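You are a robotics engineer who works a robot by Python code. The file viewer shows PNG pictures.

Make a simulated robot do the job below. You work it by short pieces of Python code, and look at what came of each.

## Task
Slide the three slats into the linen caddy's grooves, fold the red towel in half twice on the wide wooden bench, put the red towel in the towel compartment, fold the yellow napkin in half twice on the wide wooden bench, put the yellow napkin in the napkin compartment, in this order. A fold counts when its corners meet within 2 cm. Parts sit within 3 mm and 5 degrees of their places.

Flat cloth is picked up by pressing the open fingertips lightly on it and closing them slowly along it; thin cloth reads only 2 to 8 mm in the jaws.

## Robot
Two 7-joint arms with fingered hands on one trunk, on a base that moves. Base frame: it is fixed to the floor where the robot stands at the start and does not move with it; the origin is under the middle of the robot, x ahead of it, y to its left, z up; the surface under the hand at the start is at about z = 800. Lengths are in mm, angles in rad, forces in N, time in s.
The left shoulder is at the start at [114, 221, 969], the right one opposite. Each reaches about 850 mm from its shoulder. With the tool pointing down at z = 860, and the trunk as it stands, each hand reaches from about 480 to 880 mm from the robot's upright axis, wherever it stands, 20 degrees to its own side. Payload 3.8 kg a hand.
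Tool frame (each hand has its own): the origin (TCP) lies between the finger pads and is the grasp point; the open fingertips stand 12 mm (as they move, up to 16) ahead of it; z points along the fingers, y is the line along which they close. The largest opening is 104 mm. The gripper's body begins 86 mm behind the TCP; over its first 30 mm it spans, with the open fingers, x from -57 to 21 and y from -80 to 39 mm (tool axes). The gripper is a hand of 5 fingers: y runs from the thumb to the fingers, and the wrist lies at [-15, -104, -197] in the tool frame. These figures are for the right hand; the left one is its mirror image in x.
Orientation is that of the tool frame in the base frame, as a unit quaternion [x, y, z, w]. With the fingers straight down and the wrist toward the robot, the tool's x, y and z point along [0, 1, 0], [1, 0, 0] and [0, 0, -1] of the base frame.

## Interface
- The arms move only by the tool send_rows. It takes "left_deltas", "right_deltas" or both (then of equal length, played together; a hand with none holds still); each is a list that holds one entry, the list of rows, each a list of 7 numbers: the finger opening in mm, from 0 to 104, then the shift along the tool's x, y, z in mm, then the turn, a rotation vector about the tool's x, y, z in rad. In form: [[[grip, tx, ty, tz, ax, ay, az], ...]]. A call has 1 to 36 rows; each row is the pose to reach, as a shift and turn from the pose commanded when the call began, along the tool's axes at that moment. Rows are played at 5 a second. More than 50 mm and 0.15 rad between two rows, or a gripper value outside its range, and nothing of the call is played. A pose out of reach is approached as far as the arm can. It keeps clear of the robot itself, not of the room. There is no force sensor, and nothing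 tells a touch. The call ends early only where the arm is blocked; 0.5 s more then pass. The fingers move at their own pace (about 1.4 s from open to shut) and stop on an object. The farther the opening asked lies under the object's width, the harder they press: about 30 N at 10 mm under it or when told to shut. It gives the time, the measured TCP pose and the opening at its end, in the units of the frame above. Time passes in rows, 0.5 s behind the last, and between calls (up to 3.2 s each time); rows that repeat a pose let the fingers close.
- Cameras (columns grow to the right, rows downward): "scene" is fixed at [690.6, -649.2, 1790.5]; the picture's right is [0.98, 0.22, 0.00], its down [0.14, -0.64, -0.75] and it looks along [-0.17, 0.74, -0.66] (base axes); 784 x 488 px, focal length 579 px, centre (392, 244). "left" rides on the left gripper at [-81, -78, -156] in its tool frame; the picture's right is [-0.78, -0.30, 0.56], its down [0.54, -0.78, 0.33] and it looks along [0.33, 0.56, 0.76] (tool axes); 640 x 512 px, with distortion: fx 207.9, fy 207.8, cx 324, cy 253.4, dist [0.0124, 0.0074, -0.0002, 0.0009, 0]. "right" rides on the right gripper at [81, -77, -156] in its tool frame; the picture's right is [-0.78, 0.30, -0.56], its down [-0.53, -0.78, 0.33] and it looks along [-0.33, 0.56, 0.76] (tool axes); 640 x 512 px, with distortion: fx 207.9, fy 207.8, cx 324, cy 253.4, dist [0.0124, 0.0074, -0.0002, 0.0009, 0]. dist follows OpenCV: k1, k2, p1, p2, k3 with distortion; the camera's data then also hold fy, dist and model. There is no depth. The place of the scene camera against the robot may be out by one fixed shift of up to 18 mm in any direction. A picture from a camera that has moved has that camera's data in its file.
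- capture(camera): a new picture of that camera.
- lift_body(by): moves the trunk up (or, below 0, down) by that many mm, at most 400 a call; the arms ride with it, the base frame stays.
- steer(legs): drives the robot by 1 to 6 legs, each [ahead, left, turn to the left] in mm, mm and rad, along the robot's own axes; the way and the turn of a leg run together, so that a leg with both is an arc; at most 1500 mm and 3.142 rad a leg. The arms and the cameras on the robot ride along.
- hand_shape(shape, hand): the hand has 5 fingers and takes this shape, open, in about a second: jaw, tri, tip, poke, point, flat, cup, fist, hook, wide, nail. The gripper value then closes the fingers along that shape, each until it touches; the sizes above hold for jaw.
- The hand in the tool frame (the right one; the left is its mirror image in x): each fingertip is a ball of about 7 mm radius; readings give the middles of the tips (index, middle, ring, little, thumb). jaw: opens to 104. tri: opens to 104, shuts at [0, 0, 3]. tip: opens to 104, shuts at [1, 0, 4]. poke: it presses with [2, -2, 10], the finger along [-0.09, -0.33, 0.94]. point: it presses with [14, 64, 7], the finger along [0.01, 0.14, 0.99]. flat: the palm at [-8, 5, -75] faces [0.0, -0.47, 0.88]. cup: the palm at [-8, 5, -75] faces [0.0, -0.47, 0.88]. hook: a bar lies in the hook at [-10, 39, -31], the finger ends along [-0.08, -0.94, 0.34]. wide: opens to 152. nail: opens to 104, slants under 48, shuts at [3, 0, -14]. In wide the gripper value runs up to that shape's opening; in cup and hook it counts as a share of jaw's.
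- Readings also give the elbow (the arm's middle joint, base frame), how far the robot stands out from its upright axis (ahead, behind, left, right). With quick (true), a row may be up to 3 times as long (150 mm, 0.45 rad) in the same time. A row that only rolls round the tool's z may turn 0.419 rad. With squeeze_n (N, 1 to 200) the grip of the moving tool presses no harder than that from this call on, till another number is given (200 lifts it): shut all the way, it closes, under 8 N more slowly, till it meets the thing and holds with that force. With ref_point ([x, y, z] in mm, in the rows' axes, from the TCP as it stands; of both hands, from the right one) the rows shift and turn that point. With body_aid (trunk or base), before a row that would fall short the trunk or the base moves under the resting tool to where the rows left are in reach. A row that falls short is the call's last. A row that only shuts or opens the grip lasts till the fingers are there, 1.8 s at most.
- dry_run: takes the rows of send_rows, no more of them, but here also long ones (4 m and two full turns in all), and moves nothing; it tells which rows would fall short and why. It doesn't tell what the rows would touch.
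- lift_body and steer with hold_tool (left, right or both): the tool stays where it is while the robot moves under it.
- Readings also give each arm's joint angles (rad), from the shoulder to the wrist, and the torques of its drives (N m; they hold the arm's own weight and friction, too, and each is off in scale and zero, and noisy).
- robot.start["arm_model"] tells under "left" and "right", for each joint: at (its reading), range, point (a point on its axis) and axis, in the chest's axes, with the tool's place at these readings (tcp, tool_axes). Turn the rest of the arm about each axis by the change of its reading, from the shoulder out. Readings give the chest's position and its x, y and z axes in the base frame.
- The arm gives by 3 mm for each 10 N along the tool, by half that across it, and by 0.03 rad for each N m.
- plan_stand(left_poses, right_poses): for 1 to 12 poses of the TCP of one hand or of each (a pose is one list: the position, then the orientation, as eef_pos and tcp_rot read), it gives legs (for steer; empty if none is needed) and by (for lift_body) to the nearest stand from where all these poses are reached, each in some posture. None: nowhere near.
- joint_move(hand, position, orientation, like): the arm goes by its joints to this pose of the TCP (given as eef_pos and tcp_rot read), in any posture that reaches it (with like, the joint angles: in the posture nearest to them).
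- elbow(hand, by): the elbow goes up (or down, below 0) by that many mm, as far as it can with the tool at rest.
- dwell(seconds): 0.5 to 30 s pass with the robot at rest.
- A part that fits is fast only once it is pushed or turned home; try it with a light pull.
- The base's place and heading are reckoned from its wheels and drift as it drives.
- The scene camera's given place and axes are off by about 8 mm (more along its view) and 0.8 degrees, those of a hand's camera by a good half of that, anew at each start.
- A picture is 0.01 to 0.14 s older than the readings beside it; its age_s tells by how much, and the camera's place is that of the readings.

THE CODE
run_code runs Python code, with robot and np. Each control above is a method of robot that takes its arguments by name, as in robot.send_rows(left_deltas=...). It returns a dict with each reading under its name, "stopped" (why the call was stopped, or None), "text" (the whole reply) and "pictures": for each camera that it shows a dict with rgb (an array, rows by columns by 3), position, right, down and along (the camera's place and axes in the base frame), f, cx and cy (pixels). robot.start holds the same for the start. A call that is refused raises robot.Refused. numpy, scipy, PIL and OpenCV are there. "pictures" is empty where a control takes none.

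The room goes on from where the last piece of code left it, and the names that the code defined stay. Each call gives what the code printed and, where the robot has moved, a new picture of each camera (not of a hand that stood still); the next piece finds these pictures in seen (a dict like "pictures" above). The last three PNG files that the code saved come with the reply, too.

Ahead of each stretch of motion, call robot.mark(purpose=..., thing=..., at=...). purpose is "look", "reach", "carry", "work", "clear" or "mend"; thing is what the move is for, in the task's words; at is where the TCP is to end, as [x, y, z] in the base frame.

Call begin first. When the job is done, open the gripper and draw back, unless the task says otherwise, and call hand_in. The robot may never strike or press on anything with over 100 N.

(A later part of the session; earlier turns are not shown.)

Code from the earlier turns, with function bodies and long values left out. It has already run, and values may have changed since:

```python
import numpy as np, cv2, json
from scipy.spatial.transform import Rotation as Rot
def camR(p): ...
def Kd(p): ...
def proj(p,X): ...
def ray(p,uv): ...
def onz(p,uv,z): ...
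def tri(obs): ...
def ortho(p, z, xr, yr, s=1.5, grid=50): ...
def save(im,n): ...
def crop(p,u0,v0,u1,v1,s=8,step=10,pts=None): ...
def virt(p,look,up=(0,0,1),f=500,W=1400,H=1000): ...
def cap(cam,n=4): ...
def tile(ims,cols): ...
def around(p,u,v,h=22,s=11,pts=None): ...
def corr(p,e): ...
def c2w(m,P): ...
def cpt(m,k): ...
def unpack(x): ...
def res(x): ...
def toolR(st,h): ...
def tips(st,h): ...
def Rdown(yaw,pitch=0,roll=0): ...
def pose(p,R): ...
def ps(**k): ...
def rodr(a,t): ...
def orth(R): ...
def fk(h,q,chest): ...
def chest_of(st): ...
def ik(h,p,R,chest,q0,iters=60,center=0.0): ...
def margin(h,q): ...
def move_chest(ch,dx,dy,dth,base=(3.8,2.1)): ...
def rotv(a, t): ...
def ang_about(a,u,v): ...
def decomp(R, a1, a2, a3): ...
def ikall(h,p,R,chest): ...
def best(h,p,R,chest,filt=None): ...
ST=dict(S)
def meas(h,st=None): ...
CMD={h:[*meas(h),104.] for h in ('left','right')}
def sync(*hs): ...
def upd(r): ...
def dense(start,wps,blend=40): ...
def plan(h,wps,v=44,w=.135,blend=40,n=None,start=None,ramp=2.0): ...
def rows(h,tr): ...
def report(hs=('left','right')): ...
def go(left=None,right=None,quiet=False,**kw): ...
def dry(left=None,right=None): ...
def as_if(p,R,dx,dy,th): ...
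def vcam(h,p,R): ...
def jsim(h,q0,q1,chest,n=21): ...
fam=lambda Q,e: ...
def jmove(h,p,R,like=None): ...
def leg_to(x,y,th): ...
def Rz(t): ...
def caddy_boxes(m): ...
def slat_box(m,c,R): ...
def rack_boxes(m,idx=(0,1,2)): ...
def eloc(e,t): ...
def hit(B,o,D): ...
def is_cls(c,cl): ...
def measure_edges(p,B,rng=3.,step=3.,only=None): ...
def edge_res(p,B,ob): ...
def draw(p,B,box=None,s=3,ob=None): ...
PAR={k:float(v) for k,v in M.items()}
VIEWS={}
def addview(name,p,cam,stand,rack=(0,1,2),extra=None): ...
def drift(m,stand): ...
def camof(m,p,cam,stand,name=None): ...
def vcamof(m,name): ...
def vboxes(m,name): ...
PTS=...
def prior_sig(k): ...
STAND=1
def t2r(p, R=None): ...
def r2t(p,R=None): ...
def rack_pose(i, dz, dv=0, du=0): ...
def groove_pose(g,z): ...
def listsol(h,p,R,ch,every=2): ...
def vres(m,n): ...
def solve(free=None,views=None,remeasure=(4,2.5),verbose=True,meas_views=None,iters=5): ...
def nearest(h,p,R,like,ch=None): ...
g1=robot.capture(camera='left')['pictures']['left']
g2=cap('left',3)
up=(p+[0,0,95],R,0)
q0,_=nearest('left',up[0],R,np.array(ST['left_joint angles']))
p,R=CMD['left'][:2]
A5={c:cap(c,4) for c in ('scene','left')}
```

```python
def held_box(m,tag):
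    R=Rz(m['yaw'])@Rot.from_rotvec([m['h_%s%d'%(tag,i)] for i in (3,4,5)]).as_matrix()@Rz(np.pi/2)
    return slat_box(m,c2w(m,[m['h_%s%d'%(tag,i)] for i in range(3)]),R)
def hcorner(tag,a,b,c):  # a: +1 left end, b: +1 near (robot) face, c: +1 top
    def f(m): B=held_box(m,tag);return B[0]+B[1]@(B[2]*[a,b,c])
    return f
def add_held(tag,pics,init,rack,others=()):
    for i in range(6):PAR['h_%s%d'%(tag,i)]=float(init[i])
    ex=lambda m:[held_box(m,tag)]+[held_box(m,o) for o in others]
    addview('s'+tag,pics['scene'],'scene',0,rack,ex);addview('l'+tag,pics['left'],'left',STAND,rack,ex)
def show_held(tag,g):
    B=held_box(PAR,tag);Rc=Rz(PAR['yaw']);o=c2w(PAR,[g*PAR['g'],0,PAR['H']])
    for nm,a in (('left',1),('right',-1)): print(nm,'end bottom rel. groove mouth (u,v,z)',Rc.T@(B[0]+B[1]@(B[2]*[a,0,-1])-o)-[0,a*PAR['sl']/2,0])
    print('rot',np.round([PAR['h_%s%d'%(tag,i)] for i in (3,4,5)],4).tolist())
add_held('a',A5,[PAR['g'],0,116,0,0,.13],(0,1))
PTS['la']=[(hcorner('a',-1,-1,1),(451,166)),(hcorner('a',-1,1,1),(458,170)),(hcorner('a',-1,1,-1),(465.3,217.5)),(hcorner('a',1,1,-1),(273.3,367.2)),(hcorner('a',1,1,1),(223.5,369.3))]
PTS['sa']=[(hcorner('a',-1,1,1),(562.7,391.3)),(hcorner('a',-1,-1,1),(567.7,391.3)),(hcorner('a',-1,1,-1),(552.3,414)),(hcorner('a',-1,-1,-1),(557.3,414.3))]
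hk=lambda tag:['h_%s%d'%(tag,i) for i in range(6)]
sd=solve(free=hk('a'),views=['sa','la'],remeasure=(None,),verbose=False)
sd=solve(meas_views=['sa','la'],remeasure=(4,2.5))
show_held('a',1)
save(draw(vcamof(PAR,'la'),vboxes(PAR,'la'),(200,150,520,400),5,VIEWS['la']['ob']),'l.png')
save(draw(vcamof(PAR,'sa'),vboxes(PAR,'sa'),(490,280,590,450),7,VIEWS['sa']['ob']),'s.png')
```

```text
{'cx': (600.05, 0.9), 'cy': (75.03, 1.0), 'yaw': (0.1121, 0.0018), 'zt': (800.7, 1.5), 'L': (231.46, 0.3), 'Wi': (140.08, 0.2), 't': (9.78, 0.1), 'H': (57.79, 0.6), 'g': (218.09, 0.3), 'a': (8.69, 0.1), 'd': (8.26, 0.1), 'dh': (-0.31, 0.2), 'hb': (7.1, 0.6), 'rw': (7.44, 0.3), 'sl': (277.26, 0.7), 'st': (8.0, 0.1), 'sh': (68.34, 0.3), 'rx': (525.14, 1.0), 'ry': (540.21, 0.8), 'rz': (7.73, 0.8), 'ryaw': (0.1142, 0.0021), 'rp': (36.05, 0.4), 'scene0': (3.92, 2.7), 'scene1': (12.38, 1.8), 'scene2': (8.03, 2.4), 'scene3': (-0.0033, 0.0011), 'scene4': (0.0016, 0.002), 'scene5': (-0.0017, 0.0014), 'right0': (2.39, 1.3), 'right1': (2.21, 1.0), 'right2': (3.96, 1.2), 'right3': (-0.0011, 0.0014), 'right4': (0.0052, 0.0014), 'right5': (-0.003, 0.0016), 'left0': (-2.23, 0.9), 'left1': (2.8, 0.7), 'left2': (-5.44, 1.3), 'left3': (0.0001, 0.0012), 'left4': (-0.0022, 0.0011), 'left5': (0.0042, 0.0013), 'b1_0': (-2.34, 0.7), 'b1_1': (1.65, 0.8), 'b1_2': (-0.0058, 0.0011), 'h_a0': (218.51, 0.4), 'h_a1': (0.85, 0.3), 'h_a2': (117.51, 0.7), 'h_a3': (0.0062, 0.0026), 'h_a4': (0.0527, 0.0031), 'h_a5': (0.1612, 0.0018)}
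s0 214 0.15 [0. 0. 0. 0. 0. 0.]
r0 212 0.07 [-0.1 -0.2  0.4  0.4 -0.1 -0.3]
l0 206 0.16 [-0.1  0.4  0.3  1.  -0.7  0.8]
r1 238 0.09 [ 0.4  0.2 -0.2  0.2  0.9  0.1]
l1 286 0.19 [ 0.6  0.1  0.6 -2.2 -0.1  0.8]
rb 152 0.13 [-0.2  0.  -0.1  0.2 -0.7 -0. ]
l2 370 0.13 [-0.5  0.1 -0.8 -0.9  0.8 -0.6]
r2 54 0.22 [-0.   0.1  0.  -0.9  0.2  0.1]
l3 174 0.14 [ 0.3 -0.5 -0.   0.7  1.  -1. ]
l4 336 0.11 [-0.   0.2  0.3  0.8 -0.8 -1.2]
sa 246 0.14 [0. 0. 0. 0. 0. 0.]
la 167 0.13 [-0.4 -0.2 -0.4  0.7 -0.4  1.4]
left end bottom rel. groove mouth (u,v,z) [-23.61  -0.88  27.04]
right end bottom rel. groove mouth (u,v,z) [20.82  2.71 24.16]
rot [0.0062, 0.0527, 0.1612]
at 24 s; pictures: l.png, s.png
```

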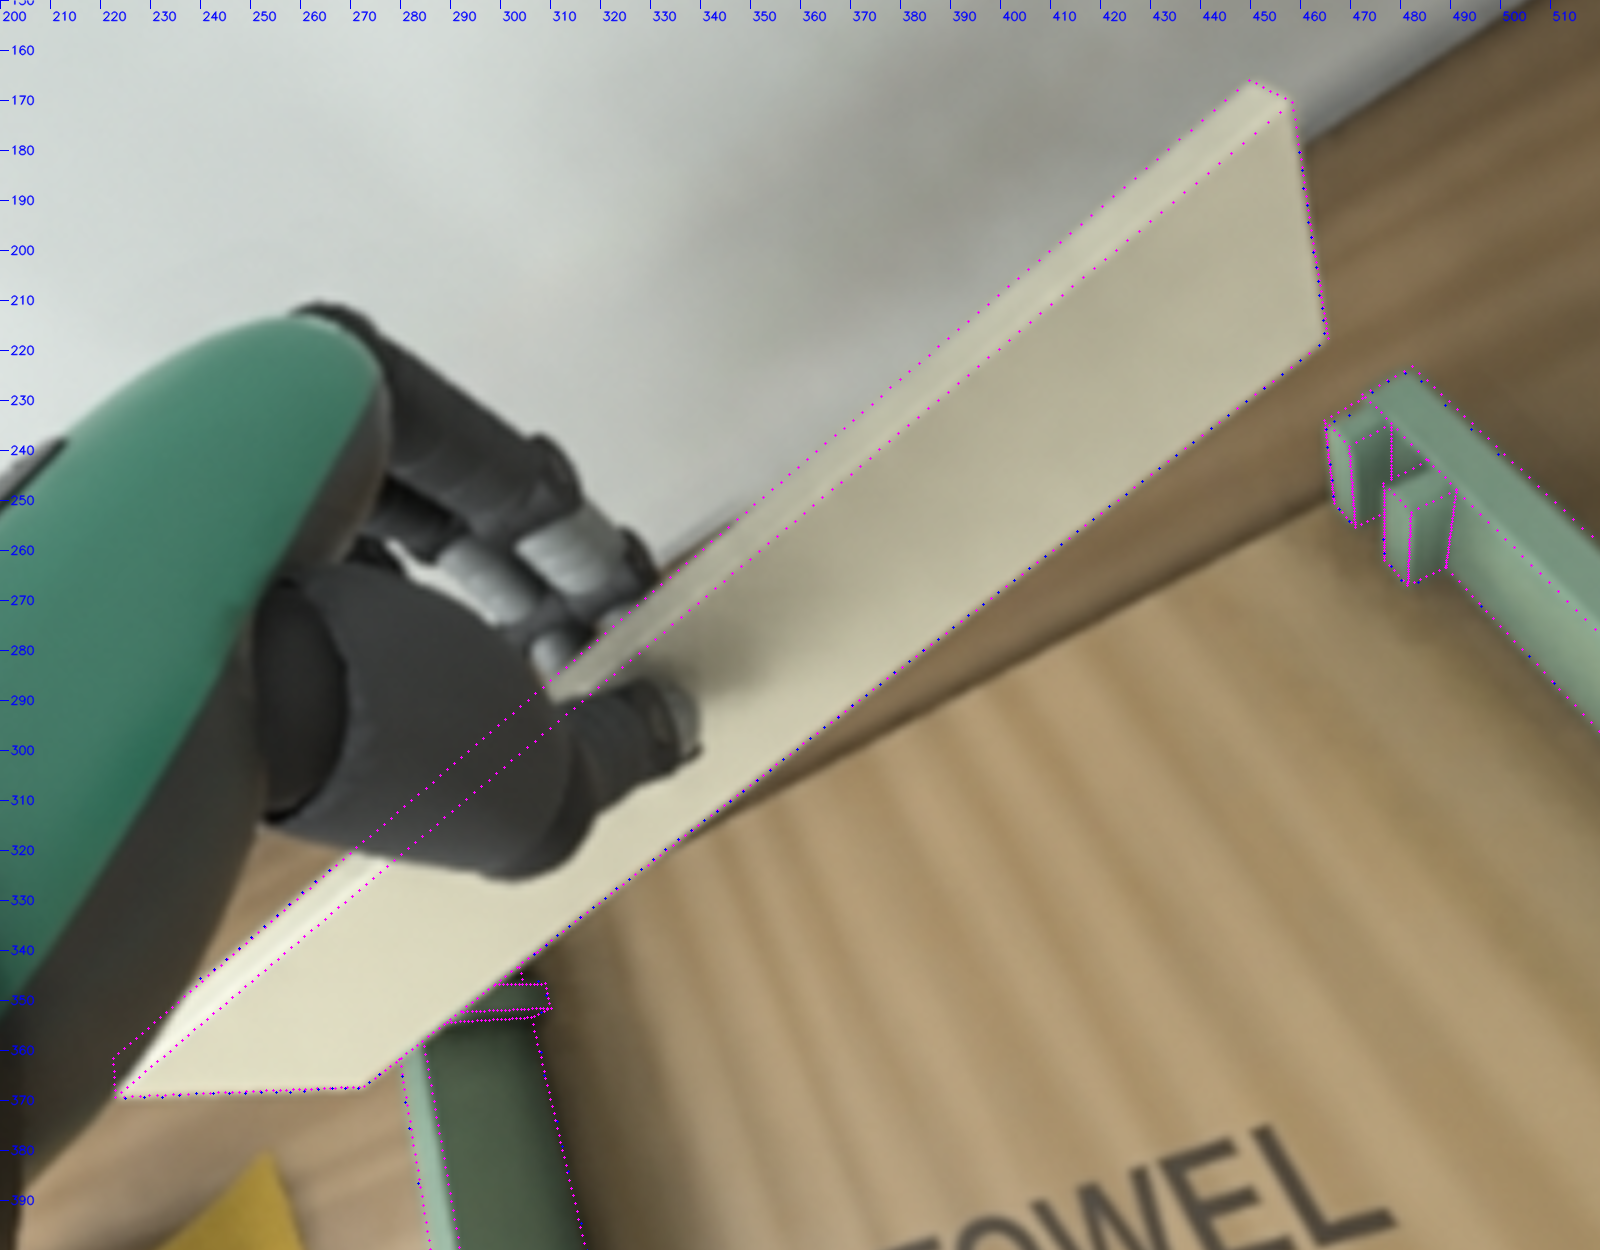

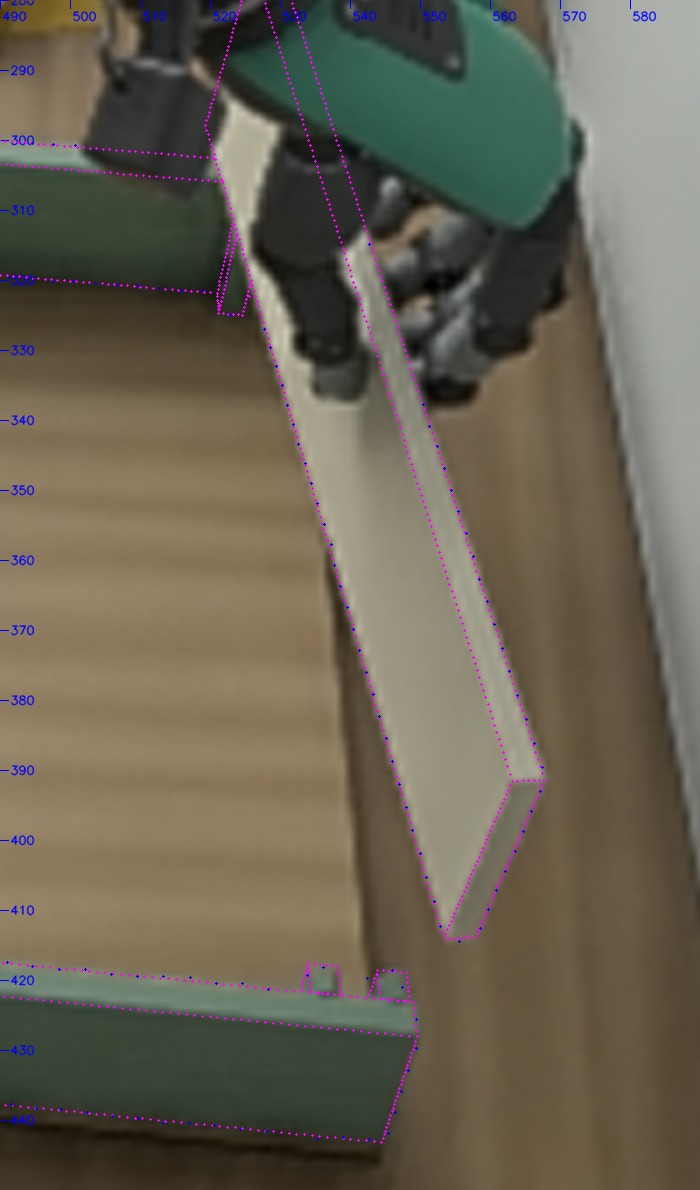

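```python
def aligned(tag,g,dz,du=0,dv=0,base=None):
    """commanded pose that puts the held slat upright over groove g with its bottom dz above the mouth"""
    B=held_box(PAR,tag);Rt=Rz(PAR['yaw']+np.pi/2);ct=c2w(PAR,[g*PAR['g']+du,dv,PAR['H']+dz+PAR['sh']/2])
    D=Rt@B[1].T;p,R=r2t(*(base or CMD['left'][:2]));return t2r(ct+D@(p-B[0]),D@R)
def remeasure_held(tag,prev,before,g,rack,others=(),box=None):
    pics={c:cap(c,4) for c in ('scene','left')}
    p0,R0=r2t(*before);p1,R1=r2t(*meas('left'));B=held_box(PAR,prev);D=R1@R0.T
    c=p1+D@(B[0]-p0);Rc=Rz(PAR['yaw']);init=np.r_[Rc.T@(c-c2w(PAR,[0,0,0])),Rot.from_matrix(Rc.T@D@B[1]@Rz(-np.pi/2)).as_rotvec()]
    add_held(tag,pics,init,rack,others);print('predicted');show_held(tag,g)
    solve(free=hk(tag)+['v_l%s%d'%(tag,i) for i in range(6)],views=['s'+tag,'l'+tag],remeasure=(5,3,2.5),verbose=True);show_held(tag,g)
    uv=proj(vcamof(PAR,'s'+tag),c2w(PAR,[g*PAR['g'],0,60]))
    save(draw(vcamof(PAR,'l'+tag),vboxes(PAR,'l'+tag),(200,150,540,400),5),'l.png')
    save(draw(vcamof(PAR,'s'+tag),vboxes(PAR,'s'+tag),(int(uv[0])-50,265,int(uv[0])+50,450),7),'s.png')
before=meas('left')
p,R=aligned('a',1,4);print(p)
tr=plan('left',[(p+[0,0,10],R,0,8),(p,R,0)],v=12,w=.05)
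if 'every row' in dry(left=tr+plan('left',[(p-[0,0,58],R,0)],start=(p,R,0)))['text']:
    go(left=tr);print(ST['left_fingertips'])
    remeasure_held('b','a',before,1,(0,1))
```

```text
[817.95 102.04 918.38]
every row is in reach
left fingertips at the last pose, as now bent (base frame): [[828.0, 96.0, 857.0], [827.0, 112.0, 857.0], [825.0, 130.0, 861.0], [823.0, 144.0, 874.0], [811.0, 101.0, 858.0]]
left pos [818.3 103.  918.3] err [ 0.3  1.  -0.1] rot err [-0.001, 0.001, 0.001] grip 1.5 q [-0.911, 2.461, 0.677, 0.986, 1.599, -0.86, 1.044] elbow [460.7, 334.5, 1173.5]
chest [3.8, 218.9, 1100.5] bow 0.207 base [-20.1, 237.7, -0.727] t 26.0
[[-5.7, 8.5, 3.5], [10.7, 8.5, 2.5], [27.4, 5.8, 0.6], [41.4, 4.2, -13.3], [-0.9, -7.9, 3.0]]
predicted
left end bottom rel. groove mouth (u,v,z) [0.9  2.05 3.13]
right end bottom rel. groove mouth (u,v,z) [-0.3   2.05  3.06]
rot [0.0002, -0.001, -0.0043]
{'h_b0': (219.78, 0.2), 'h_b1': (3.09, 0.3), 'h_b2': (94.95, 0.4), 'h_b3': (0.0072, 0.0041), 'h_b4': (-0.0161, 0.0027), 'h_b5': (-0.0217, 0.0019)}
sb 234 0.14 [0. 0. 0. 0. 0. 0.]
lb 170 0.05 [-0.3  0.2 -0.5 -0.4 -0.8  1.6]
left end bottom rel. groove mouth (u,v,z) [5.24 3.3  4.01]
right end bottom rel. groove mouth (u,v,z) [-0.75  3.37  1.96]
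rot [0.0072, -0.0161, -0.0217]
at 26 s; pictures: scene, left, l.png, s.png
```

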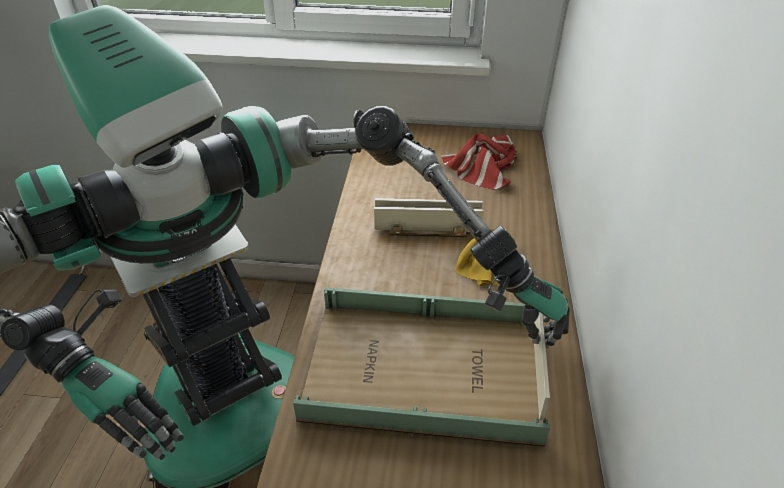

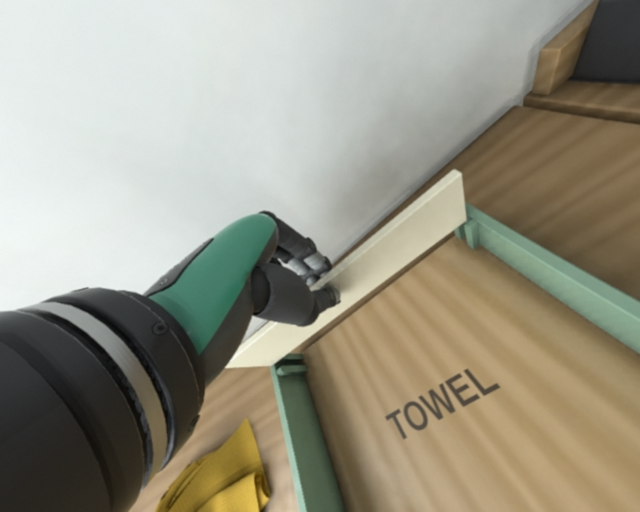

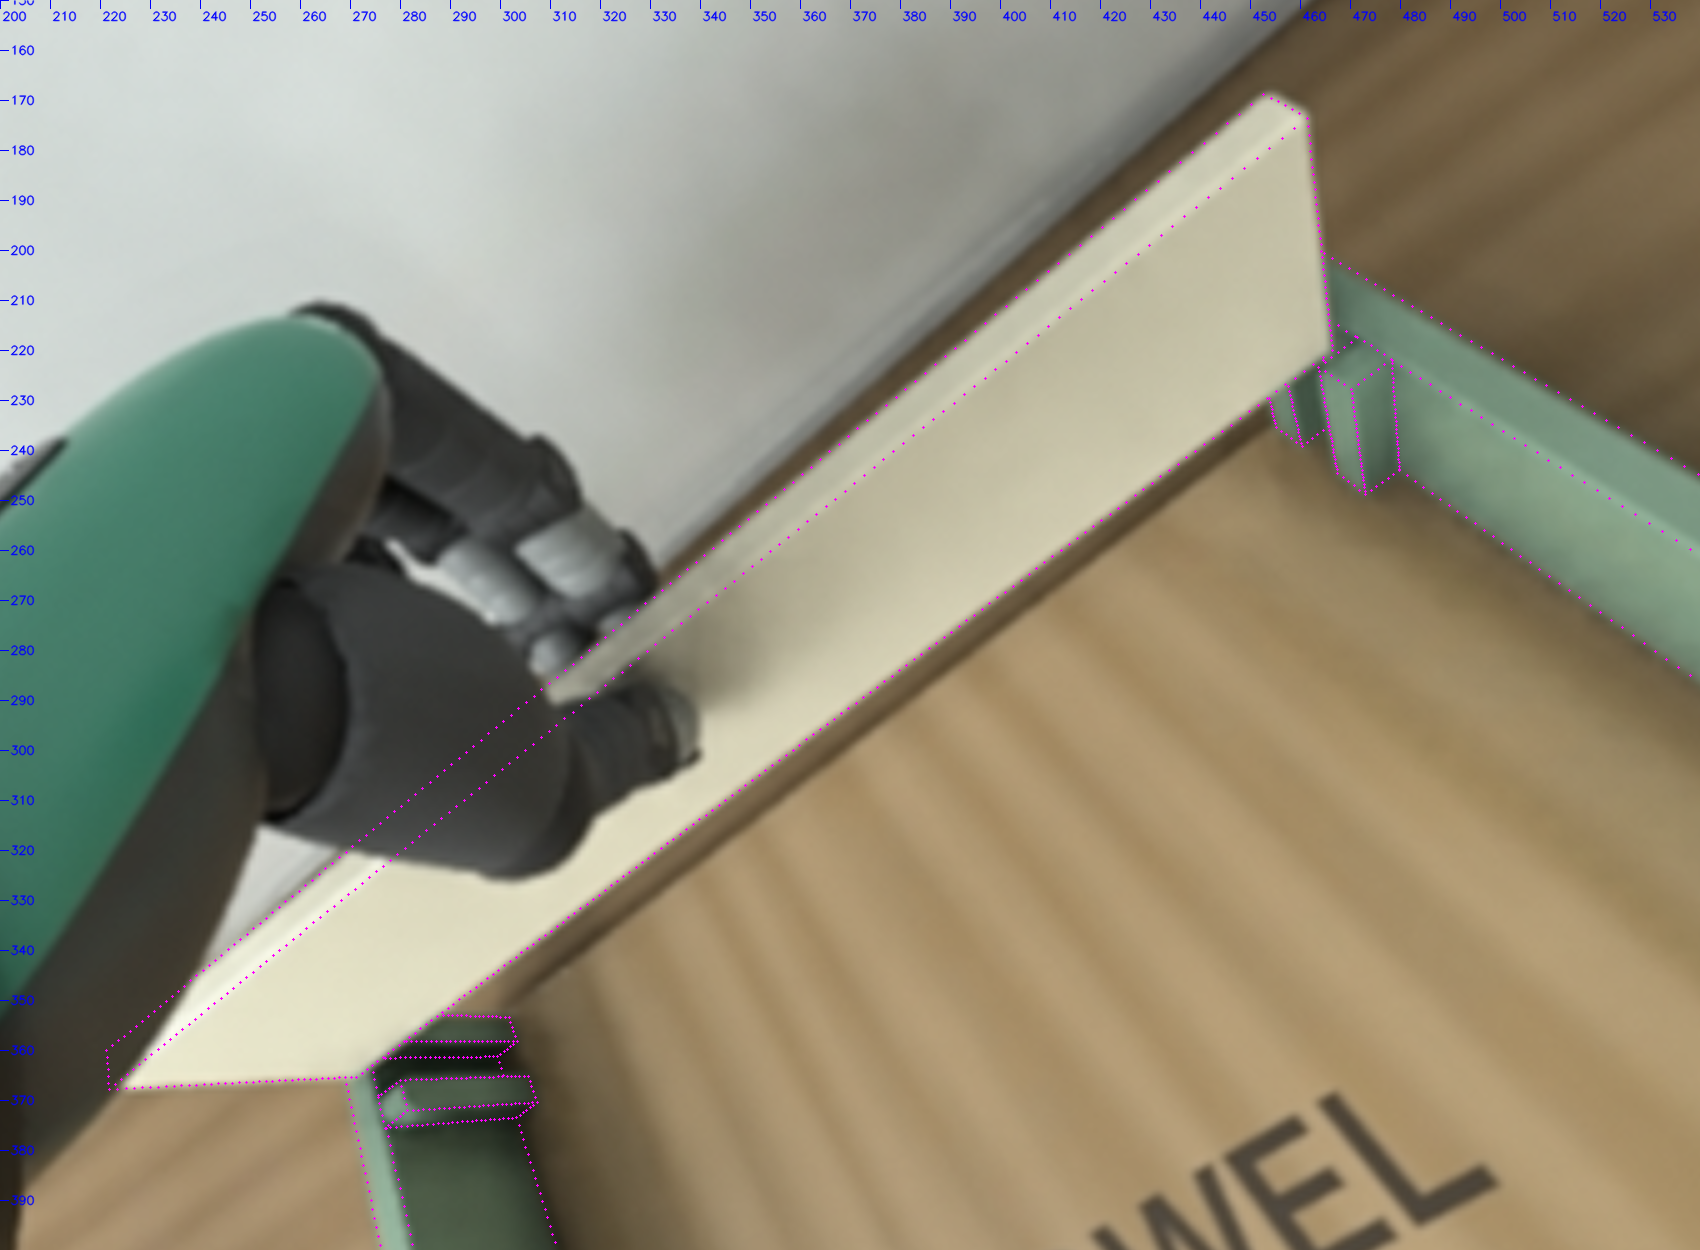

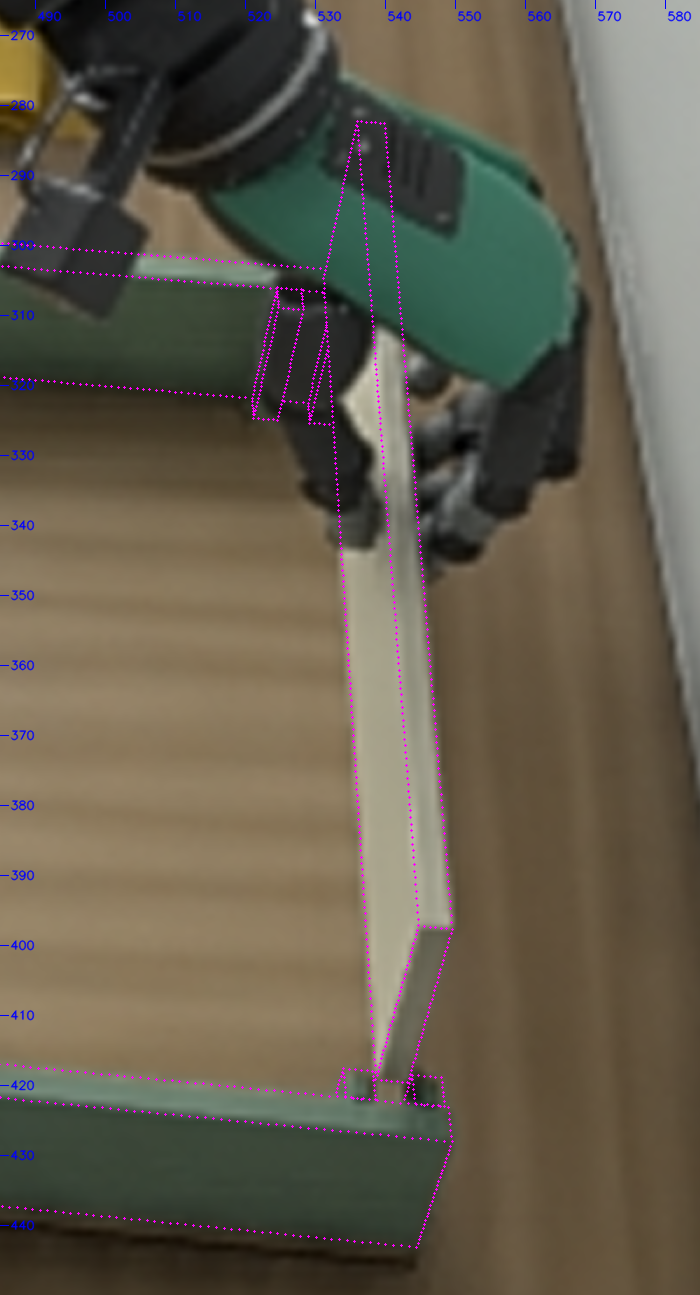

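```python
def aligned(tag,g,dz,du=0,dv=0,tilt=0,base=None):
    B=held_box(PAR,tag);Rt=Rz(PAR['yaw'])@rodr([1,0,0],tilt)@Rz(np.pi/2)
    ct=c2w(PAR,[g*PAR['g']+du,dv,PAR['H']+dz])+Rt@[0,0,PAR['sh']/2]
    D=Rt@B[1].T;p,R=r2t(*(base or CMD['left'][:2]));return t2r(ct+D@(p-B[0]),D@R)
before=meas('left')
w1=aligned('b',1,3.5,0,2,.012);w2=aligned('b',1,0,0,2,.025)
go(left=plan('left',[(*w1,0,1.5),(*w2,0)],v=3,w=.012,ramp=1));print(ST['left_fingertips'])
remeasure_held('c','b',before,1,(0,1))
```

```text
left pos [816.9  99.2 915.2] err [-0.1 -0.3 -0.2] rot err [-0.0, 0.002, 0.002] grip 1.2 q [-0.939, 2.492, 0.688, 0.935, 1.628, -0.895, 1.028] elbow [461.7, 324.3, 1171.0]
chest [3.8, 218.9, 1100.5] bow 0.207 base [-20.1, 237.7, -0.727] t 27.3
[[-5.7, 8.5, 3.5], [11.0, 8.1, 4.2], [27.4, 5.8, 0.6], [41.4, 4.2, -13.3], [-0.9, -7.9, 3.0]]
predicted
left end bottom rel. groove mouth (u,v,z) [-0.81  0.83  3.52]
right end bottom rel. groove mouth (u,v,z) [-0.5   0.93 -3.73]
rot [0.0262, 0.0016, 0.0011]
{'h_c0': (217.96, 0.2), 'h_c1': (0.76, 0.3), 'h_c2': (91.99, 0.4), 'h_c3': (0.0268, 0.0035), 'h_c4': (0.0035, 0.0025), 'h_c5': (-0.0024, 0.0021)}
sc 242 0.16 [0. 0. 0. 0. 0. 0.]
lc 181 0.04 [-0.  -0.  -0.1 -0.  -0.1  0.2]
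left end bottom rel. groove mouth (u,v,z) [0.08 1.63 3.75]
right end bottom rel. groove mouth (u,v,z) [-0.58  1.73 -3.68]
rot [0.0268, 0.0035, -0.0024]
at 27 s; pictures: scene, left, l.png, s.png
```

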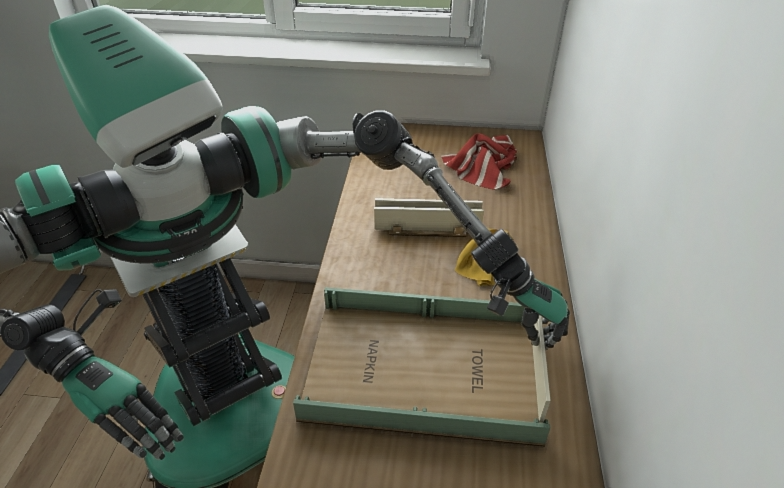

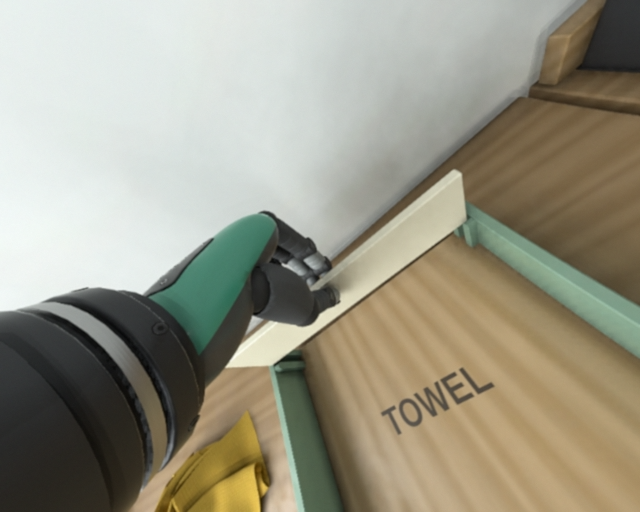

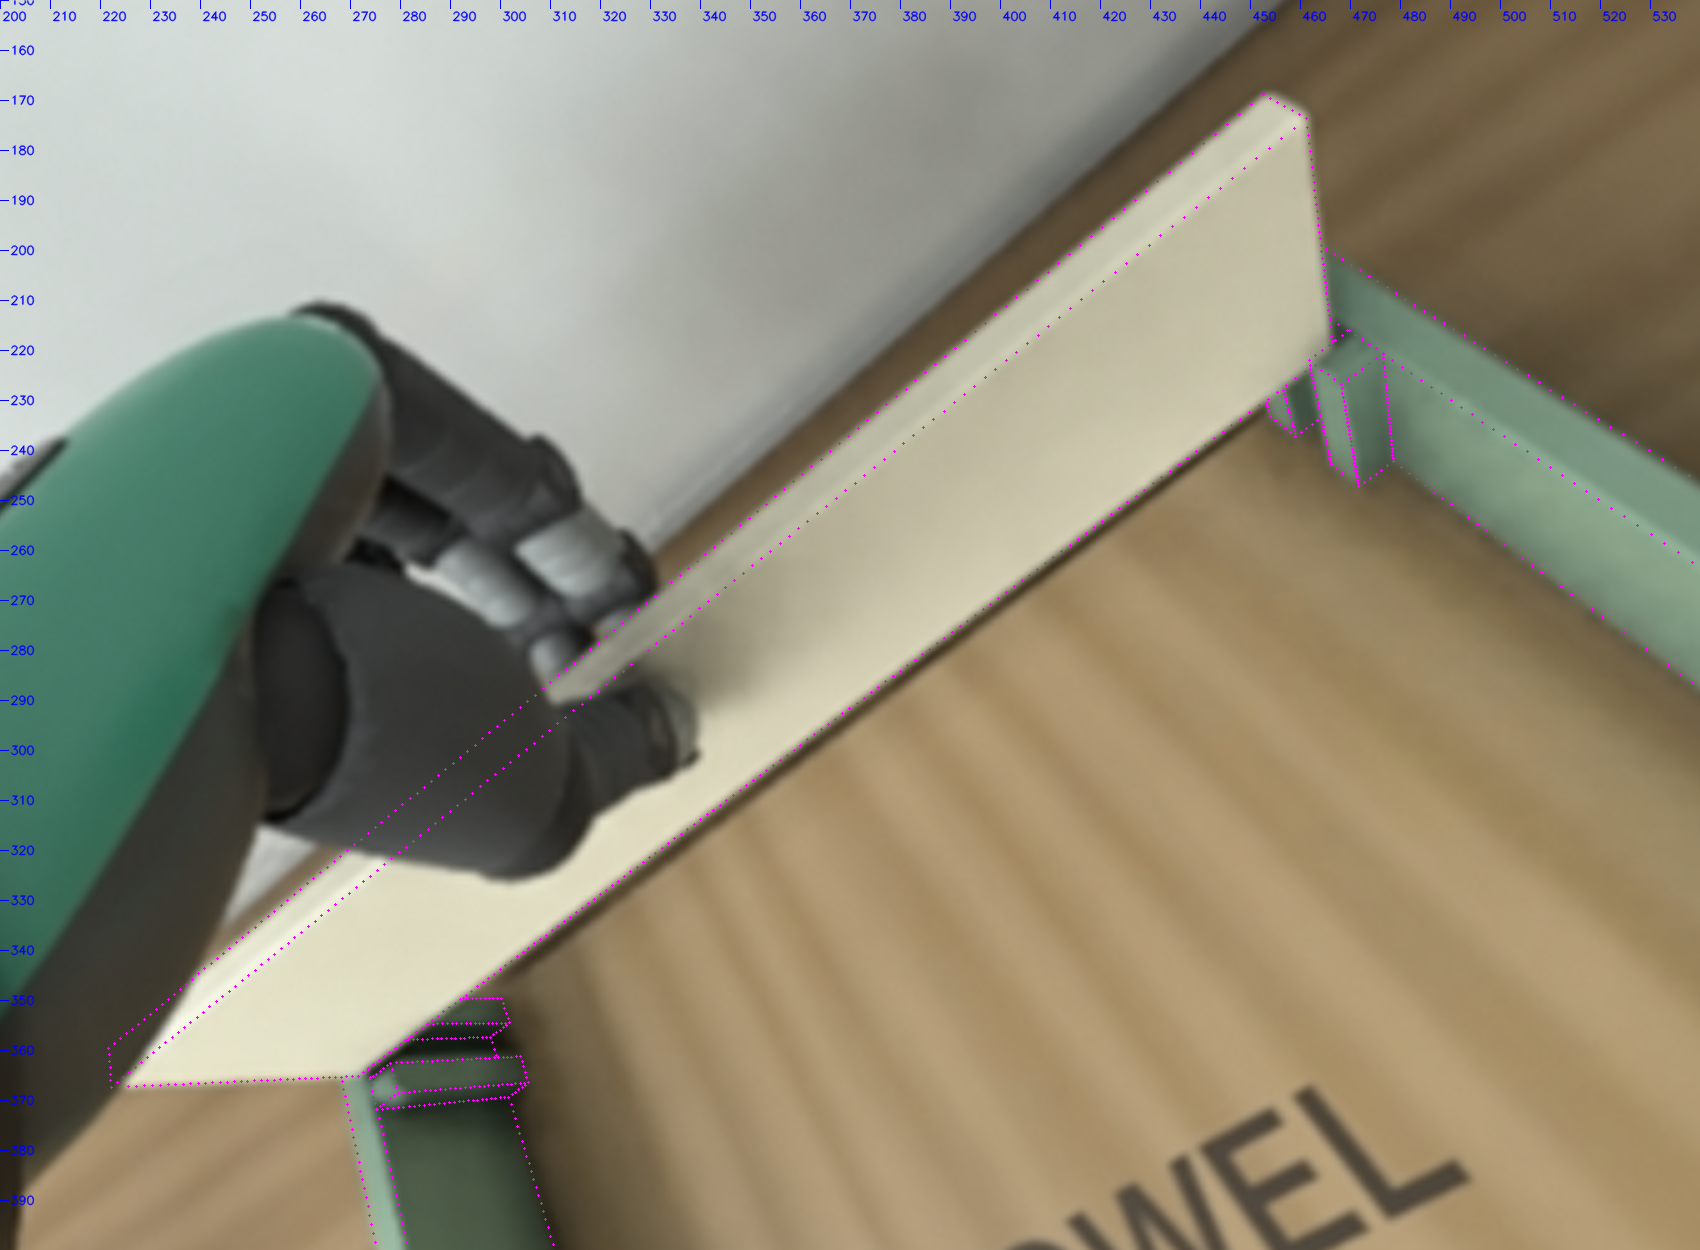

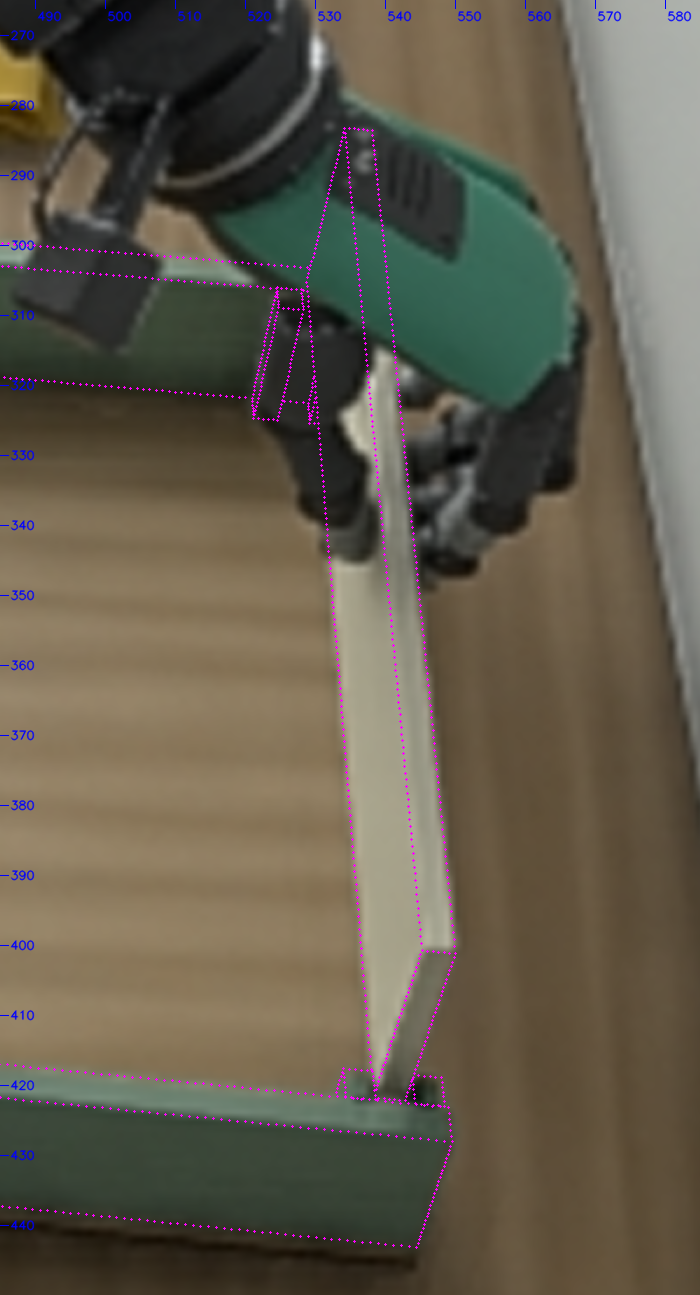

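```python
before=meas('left')
w1=aligned('c',1,-1.5,0,-.7,.02);w2=aligned('c',1,-7,0,-.5,0);w3=aligned('c',1,-14,0,0,0)
go(left=plan('left',[(*w1,0,1),(*w2,0,2),(*w3,0)],v=3.5,w=.012,ramp=1));print(ST['left_fingertips'])
remeasure_held('d','c',before,1,(0,1))
```

```text
left pos [816.1  99.5 902.5] err [-1.   0.2  1.1] rot err [0.006, 0.001, -0.001] grip 1.2 q [-0.946, 2.48, 0.674, 0.97, 1.6, -0.853, 1.082] elbow [462.2, 329.0, 1167.6]
chest [3.8, 218.9, 1100.5] bow 0.207 base [-20.1, 237.7, -0.727] t 28.8
[[-5.7, 8.5, 3.5], [11.0, 8.1, 4.2], [27.4, 5.8, 0.6], [41.4, 4.2, -13.3], [-0.9, -7.9, 3.0]]
predicted
left end bottom rel. groove mouth (u,v,z) [ -0.3    0.89 -11.88]
right end bottom rel. groove mouth (u,v,z) [ -1.05   0.9  -13.57]
rot [0.0061, -0.0025, -0.0027]
{'h_d0': (217.41, 0.2), 'h_d1': (-0.8, 0.3), 'h_d2': (77.86, 0.4), 'h_d3': (0.0058, 0.0039), 'h_d4': (-0.0184, 0.0025), 'h_d5': (0.0014, 0.0022)}
sd 221 0.16 [0. 0. 0. 0. 0. 0.]
ld 180 0.07 [-0.6 -0.3  0.7  1.1 -1.7  0.5]
left end bottom rel. groove mouth (u,v,z) [ -0.26  -0.6  -13.29]
right end bottom rel. groove mouth (u,v,z) [  0.14  -0.6  -14.9 ]
rot [0.0058, -0.0184, 0.0014]
at 29 s; pictures: scene, left, l.png, s.png
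```

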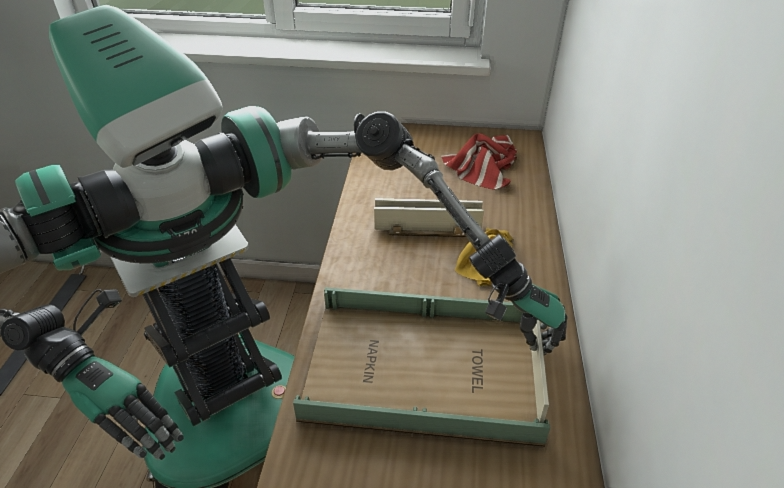

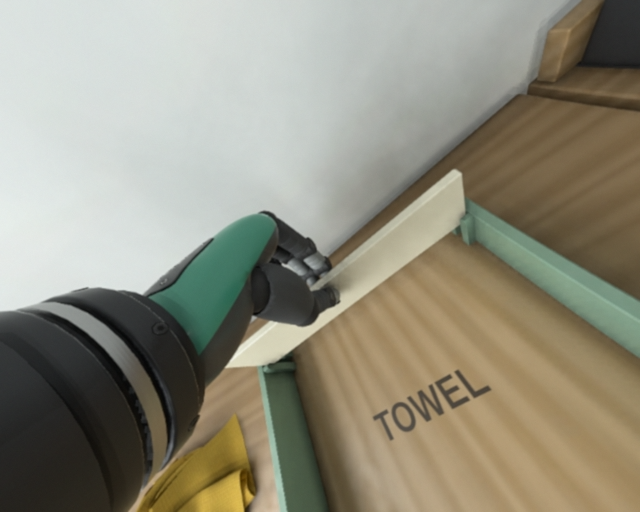

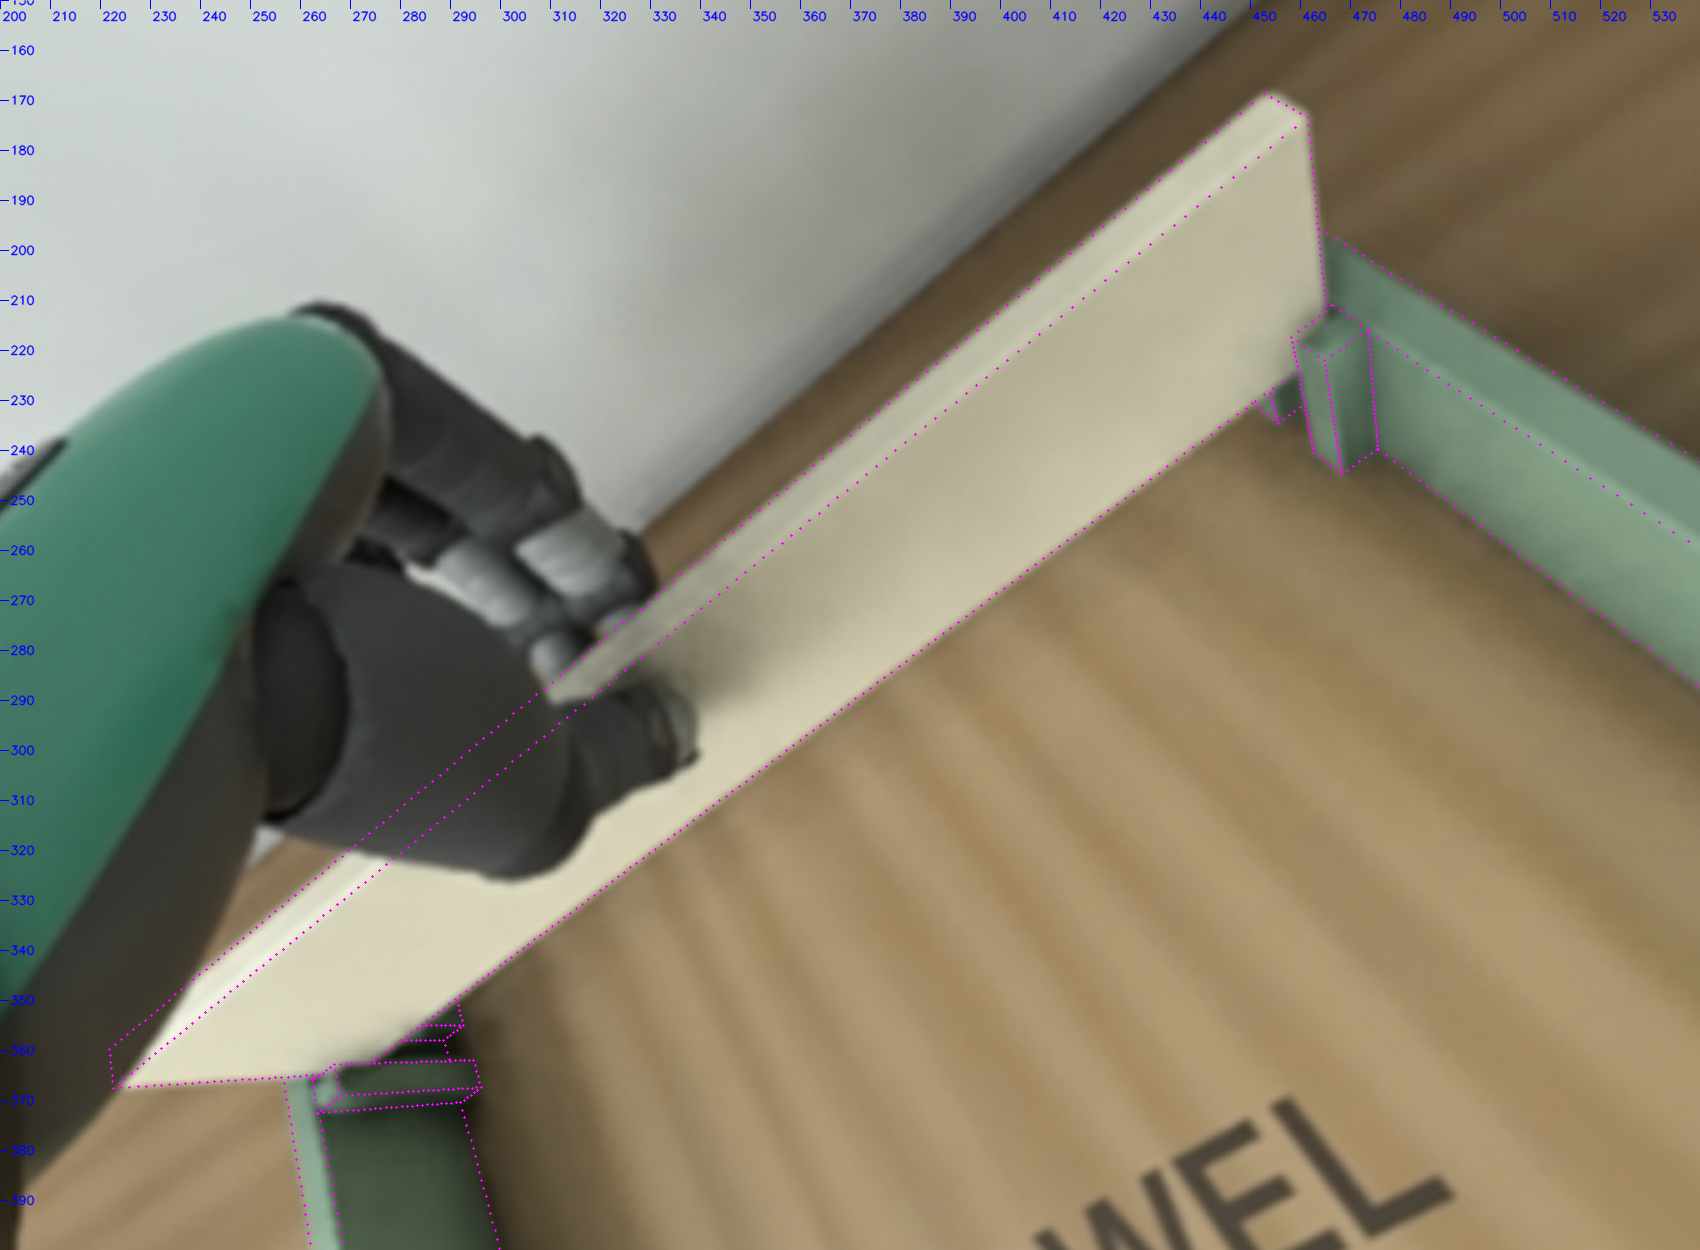

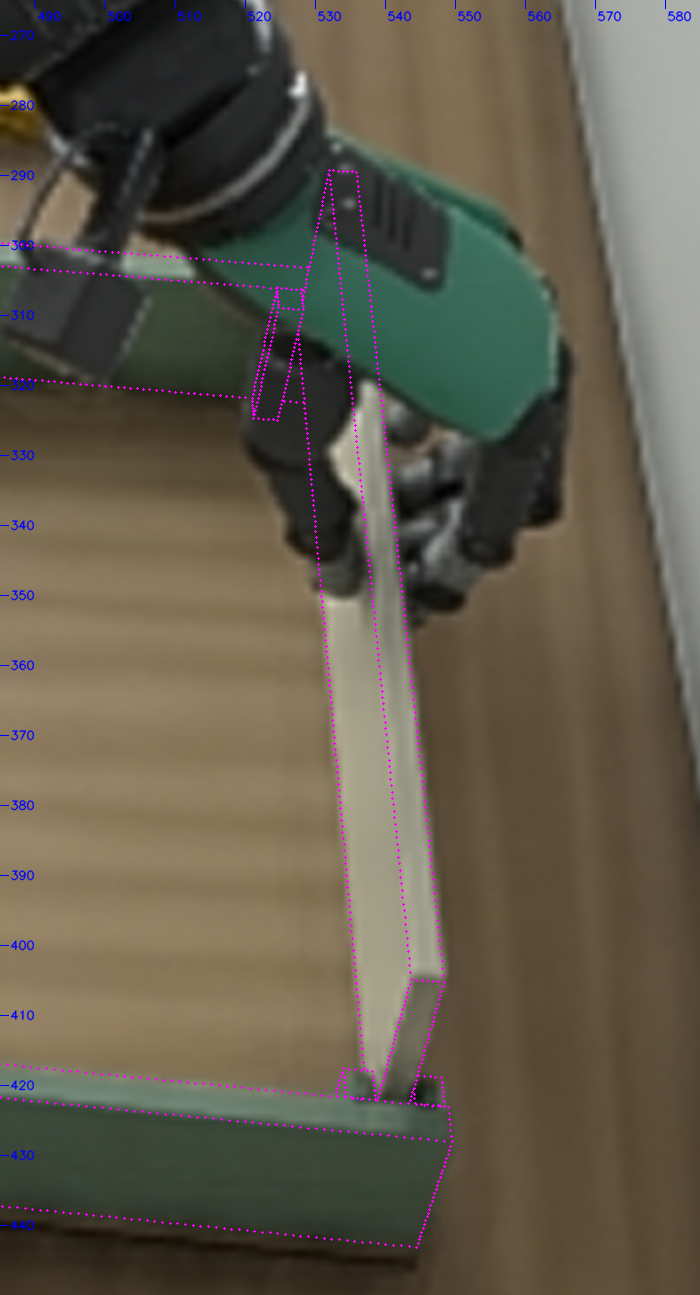

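```python
before=meas('left')
robot.mark(purpose='work',thing='first slat',at=[float(v) for v in aligned('d',1,-51)[0]])
go(left=plan('left',[(*aligned('d',1,-53.5),0)],v=7,w=.012,ramp=1.5));print(ST['left_fingertips'])
remeasure_held('e','d',before,1,(0,1))
```

```text
left pos [817.5 101.5 864.2] err [-0.6  1.1  2.1] rot err [0.002, -0.004, 0.0] grip 1.1 q [-1.025, 2.484, 0.677, 0.939, 1.604, -0.792, 1.098] elbow [464.7, 324.3, 1149.2]
chest [4.6, 219.2, 1100.4] bow 0.206 base [-20.1, 237.7, -0.727] t 30.8
[[-5.7, 8.5, 3.5], [11.0, 8.1, 4.2], [27.4, 5.8, 0.6], [42.4, 4.1, -13.3], [-0.9, -7.9, 3.0]]
predicted
left end bottom rel. groove mouth (u,v,z) [  0.58   0.58 -53.18]
right end bottom rel. groove mouth (u,v,z) [  0.89   0.58 -51.75]
rot [-0.0052, -0.0041, 0.0011]
{'h_e0': (217.95, 0.4), 'h_e1': (-0.35, 2.5), 'h_e2': (41.58, 1.1), 'h_e3': (-0.0021, 0.0066), 'h_e4': (-0.0061, 0.0044), 'h_e5': (-0.0029, 0.0036)}
se 209 0.15 [0. 0. 0. 0. 0. 0.]
le 165 0.06 [ 0.1  0.3 -0.1 -0.3  0.3  0.7]
left end bottom rel. groove mouth (u,v,z) [  0.48  -0.42 -50.67]
right end bottom rel. groove mouth (u,v,z) [ -0.34  -0.42 -50.1 ]
rot [-0.0021, -0.0061, -0.0029]
at 31 s; pictures: scene, left, l.png, s.png
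```

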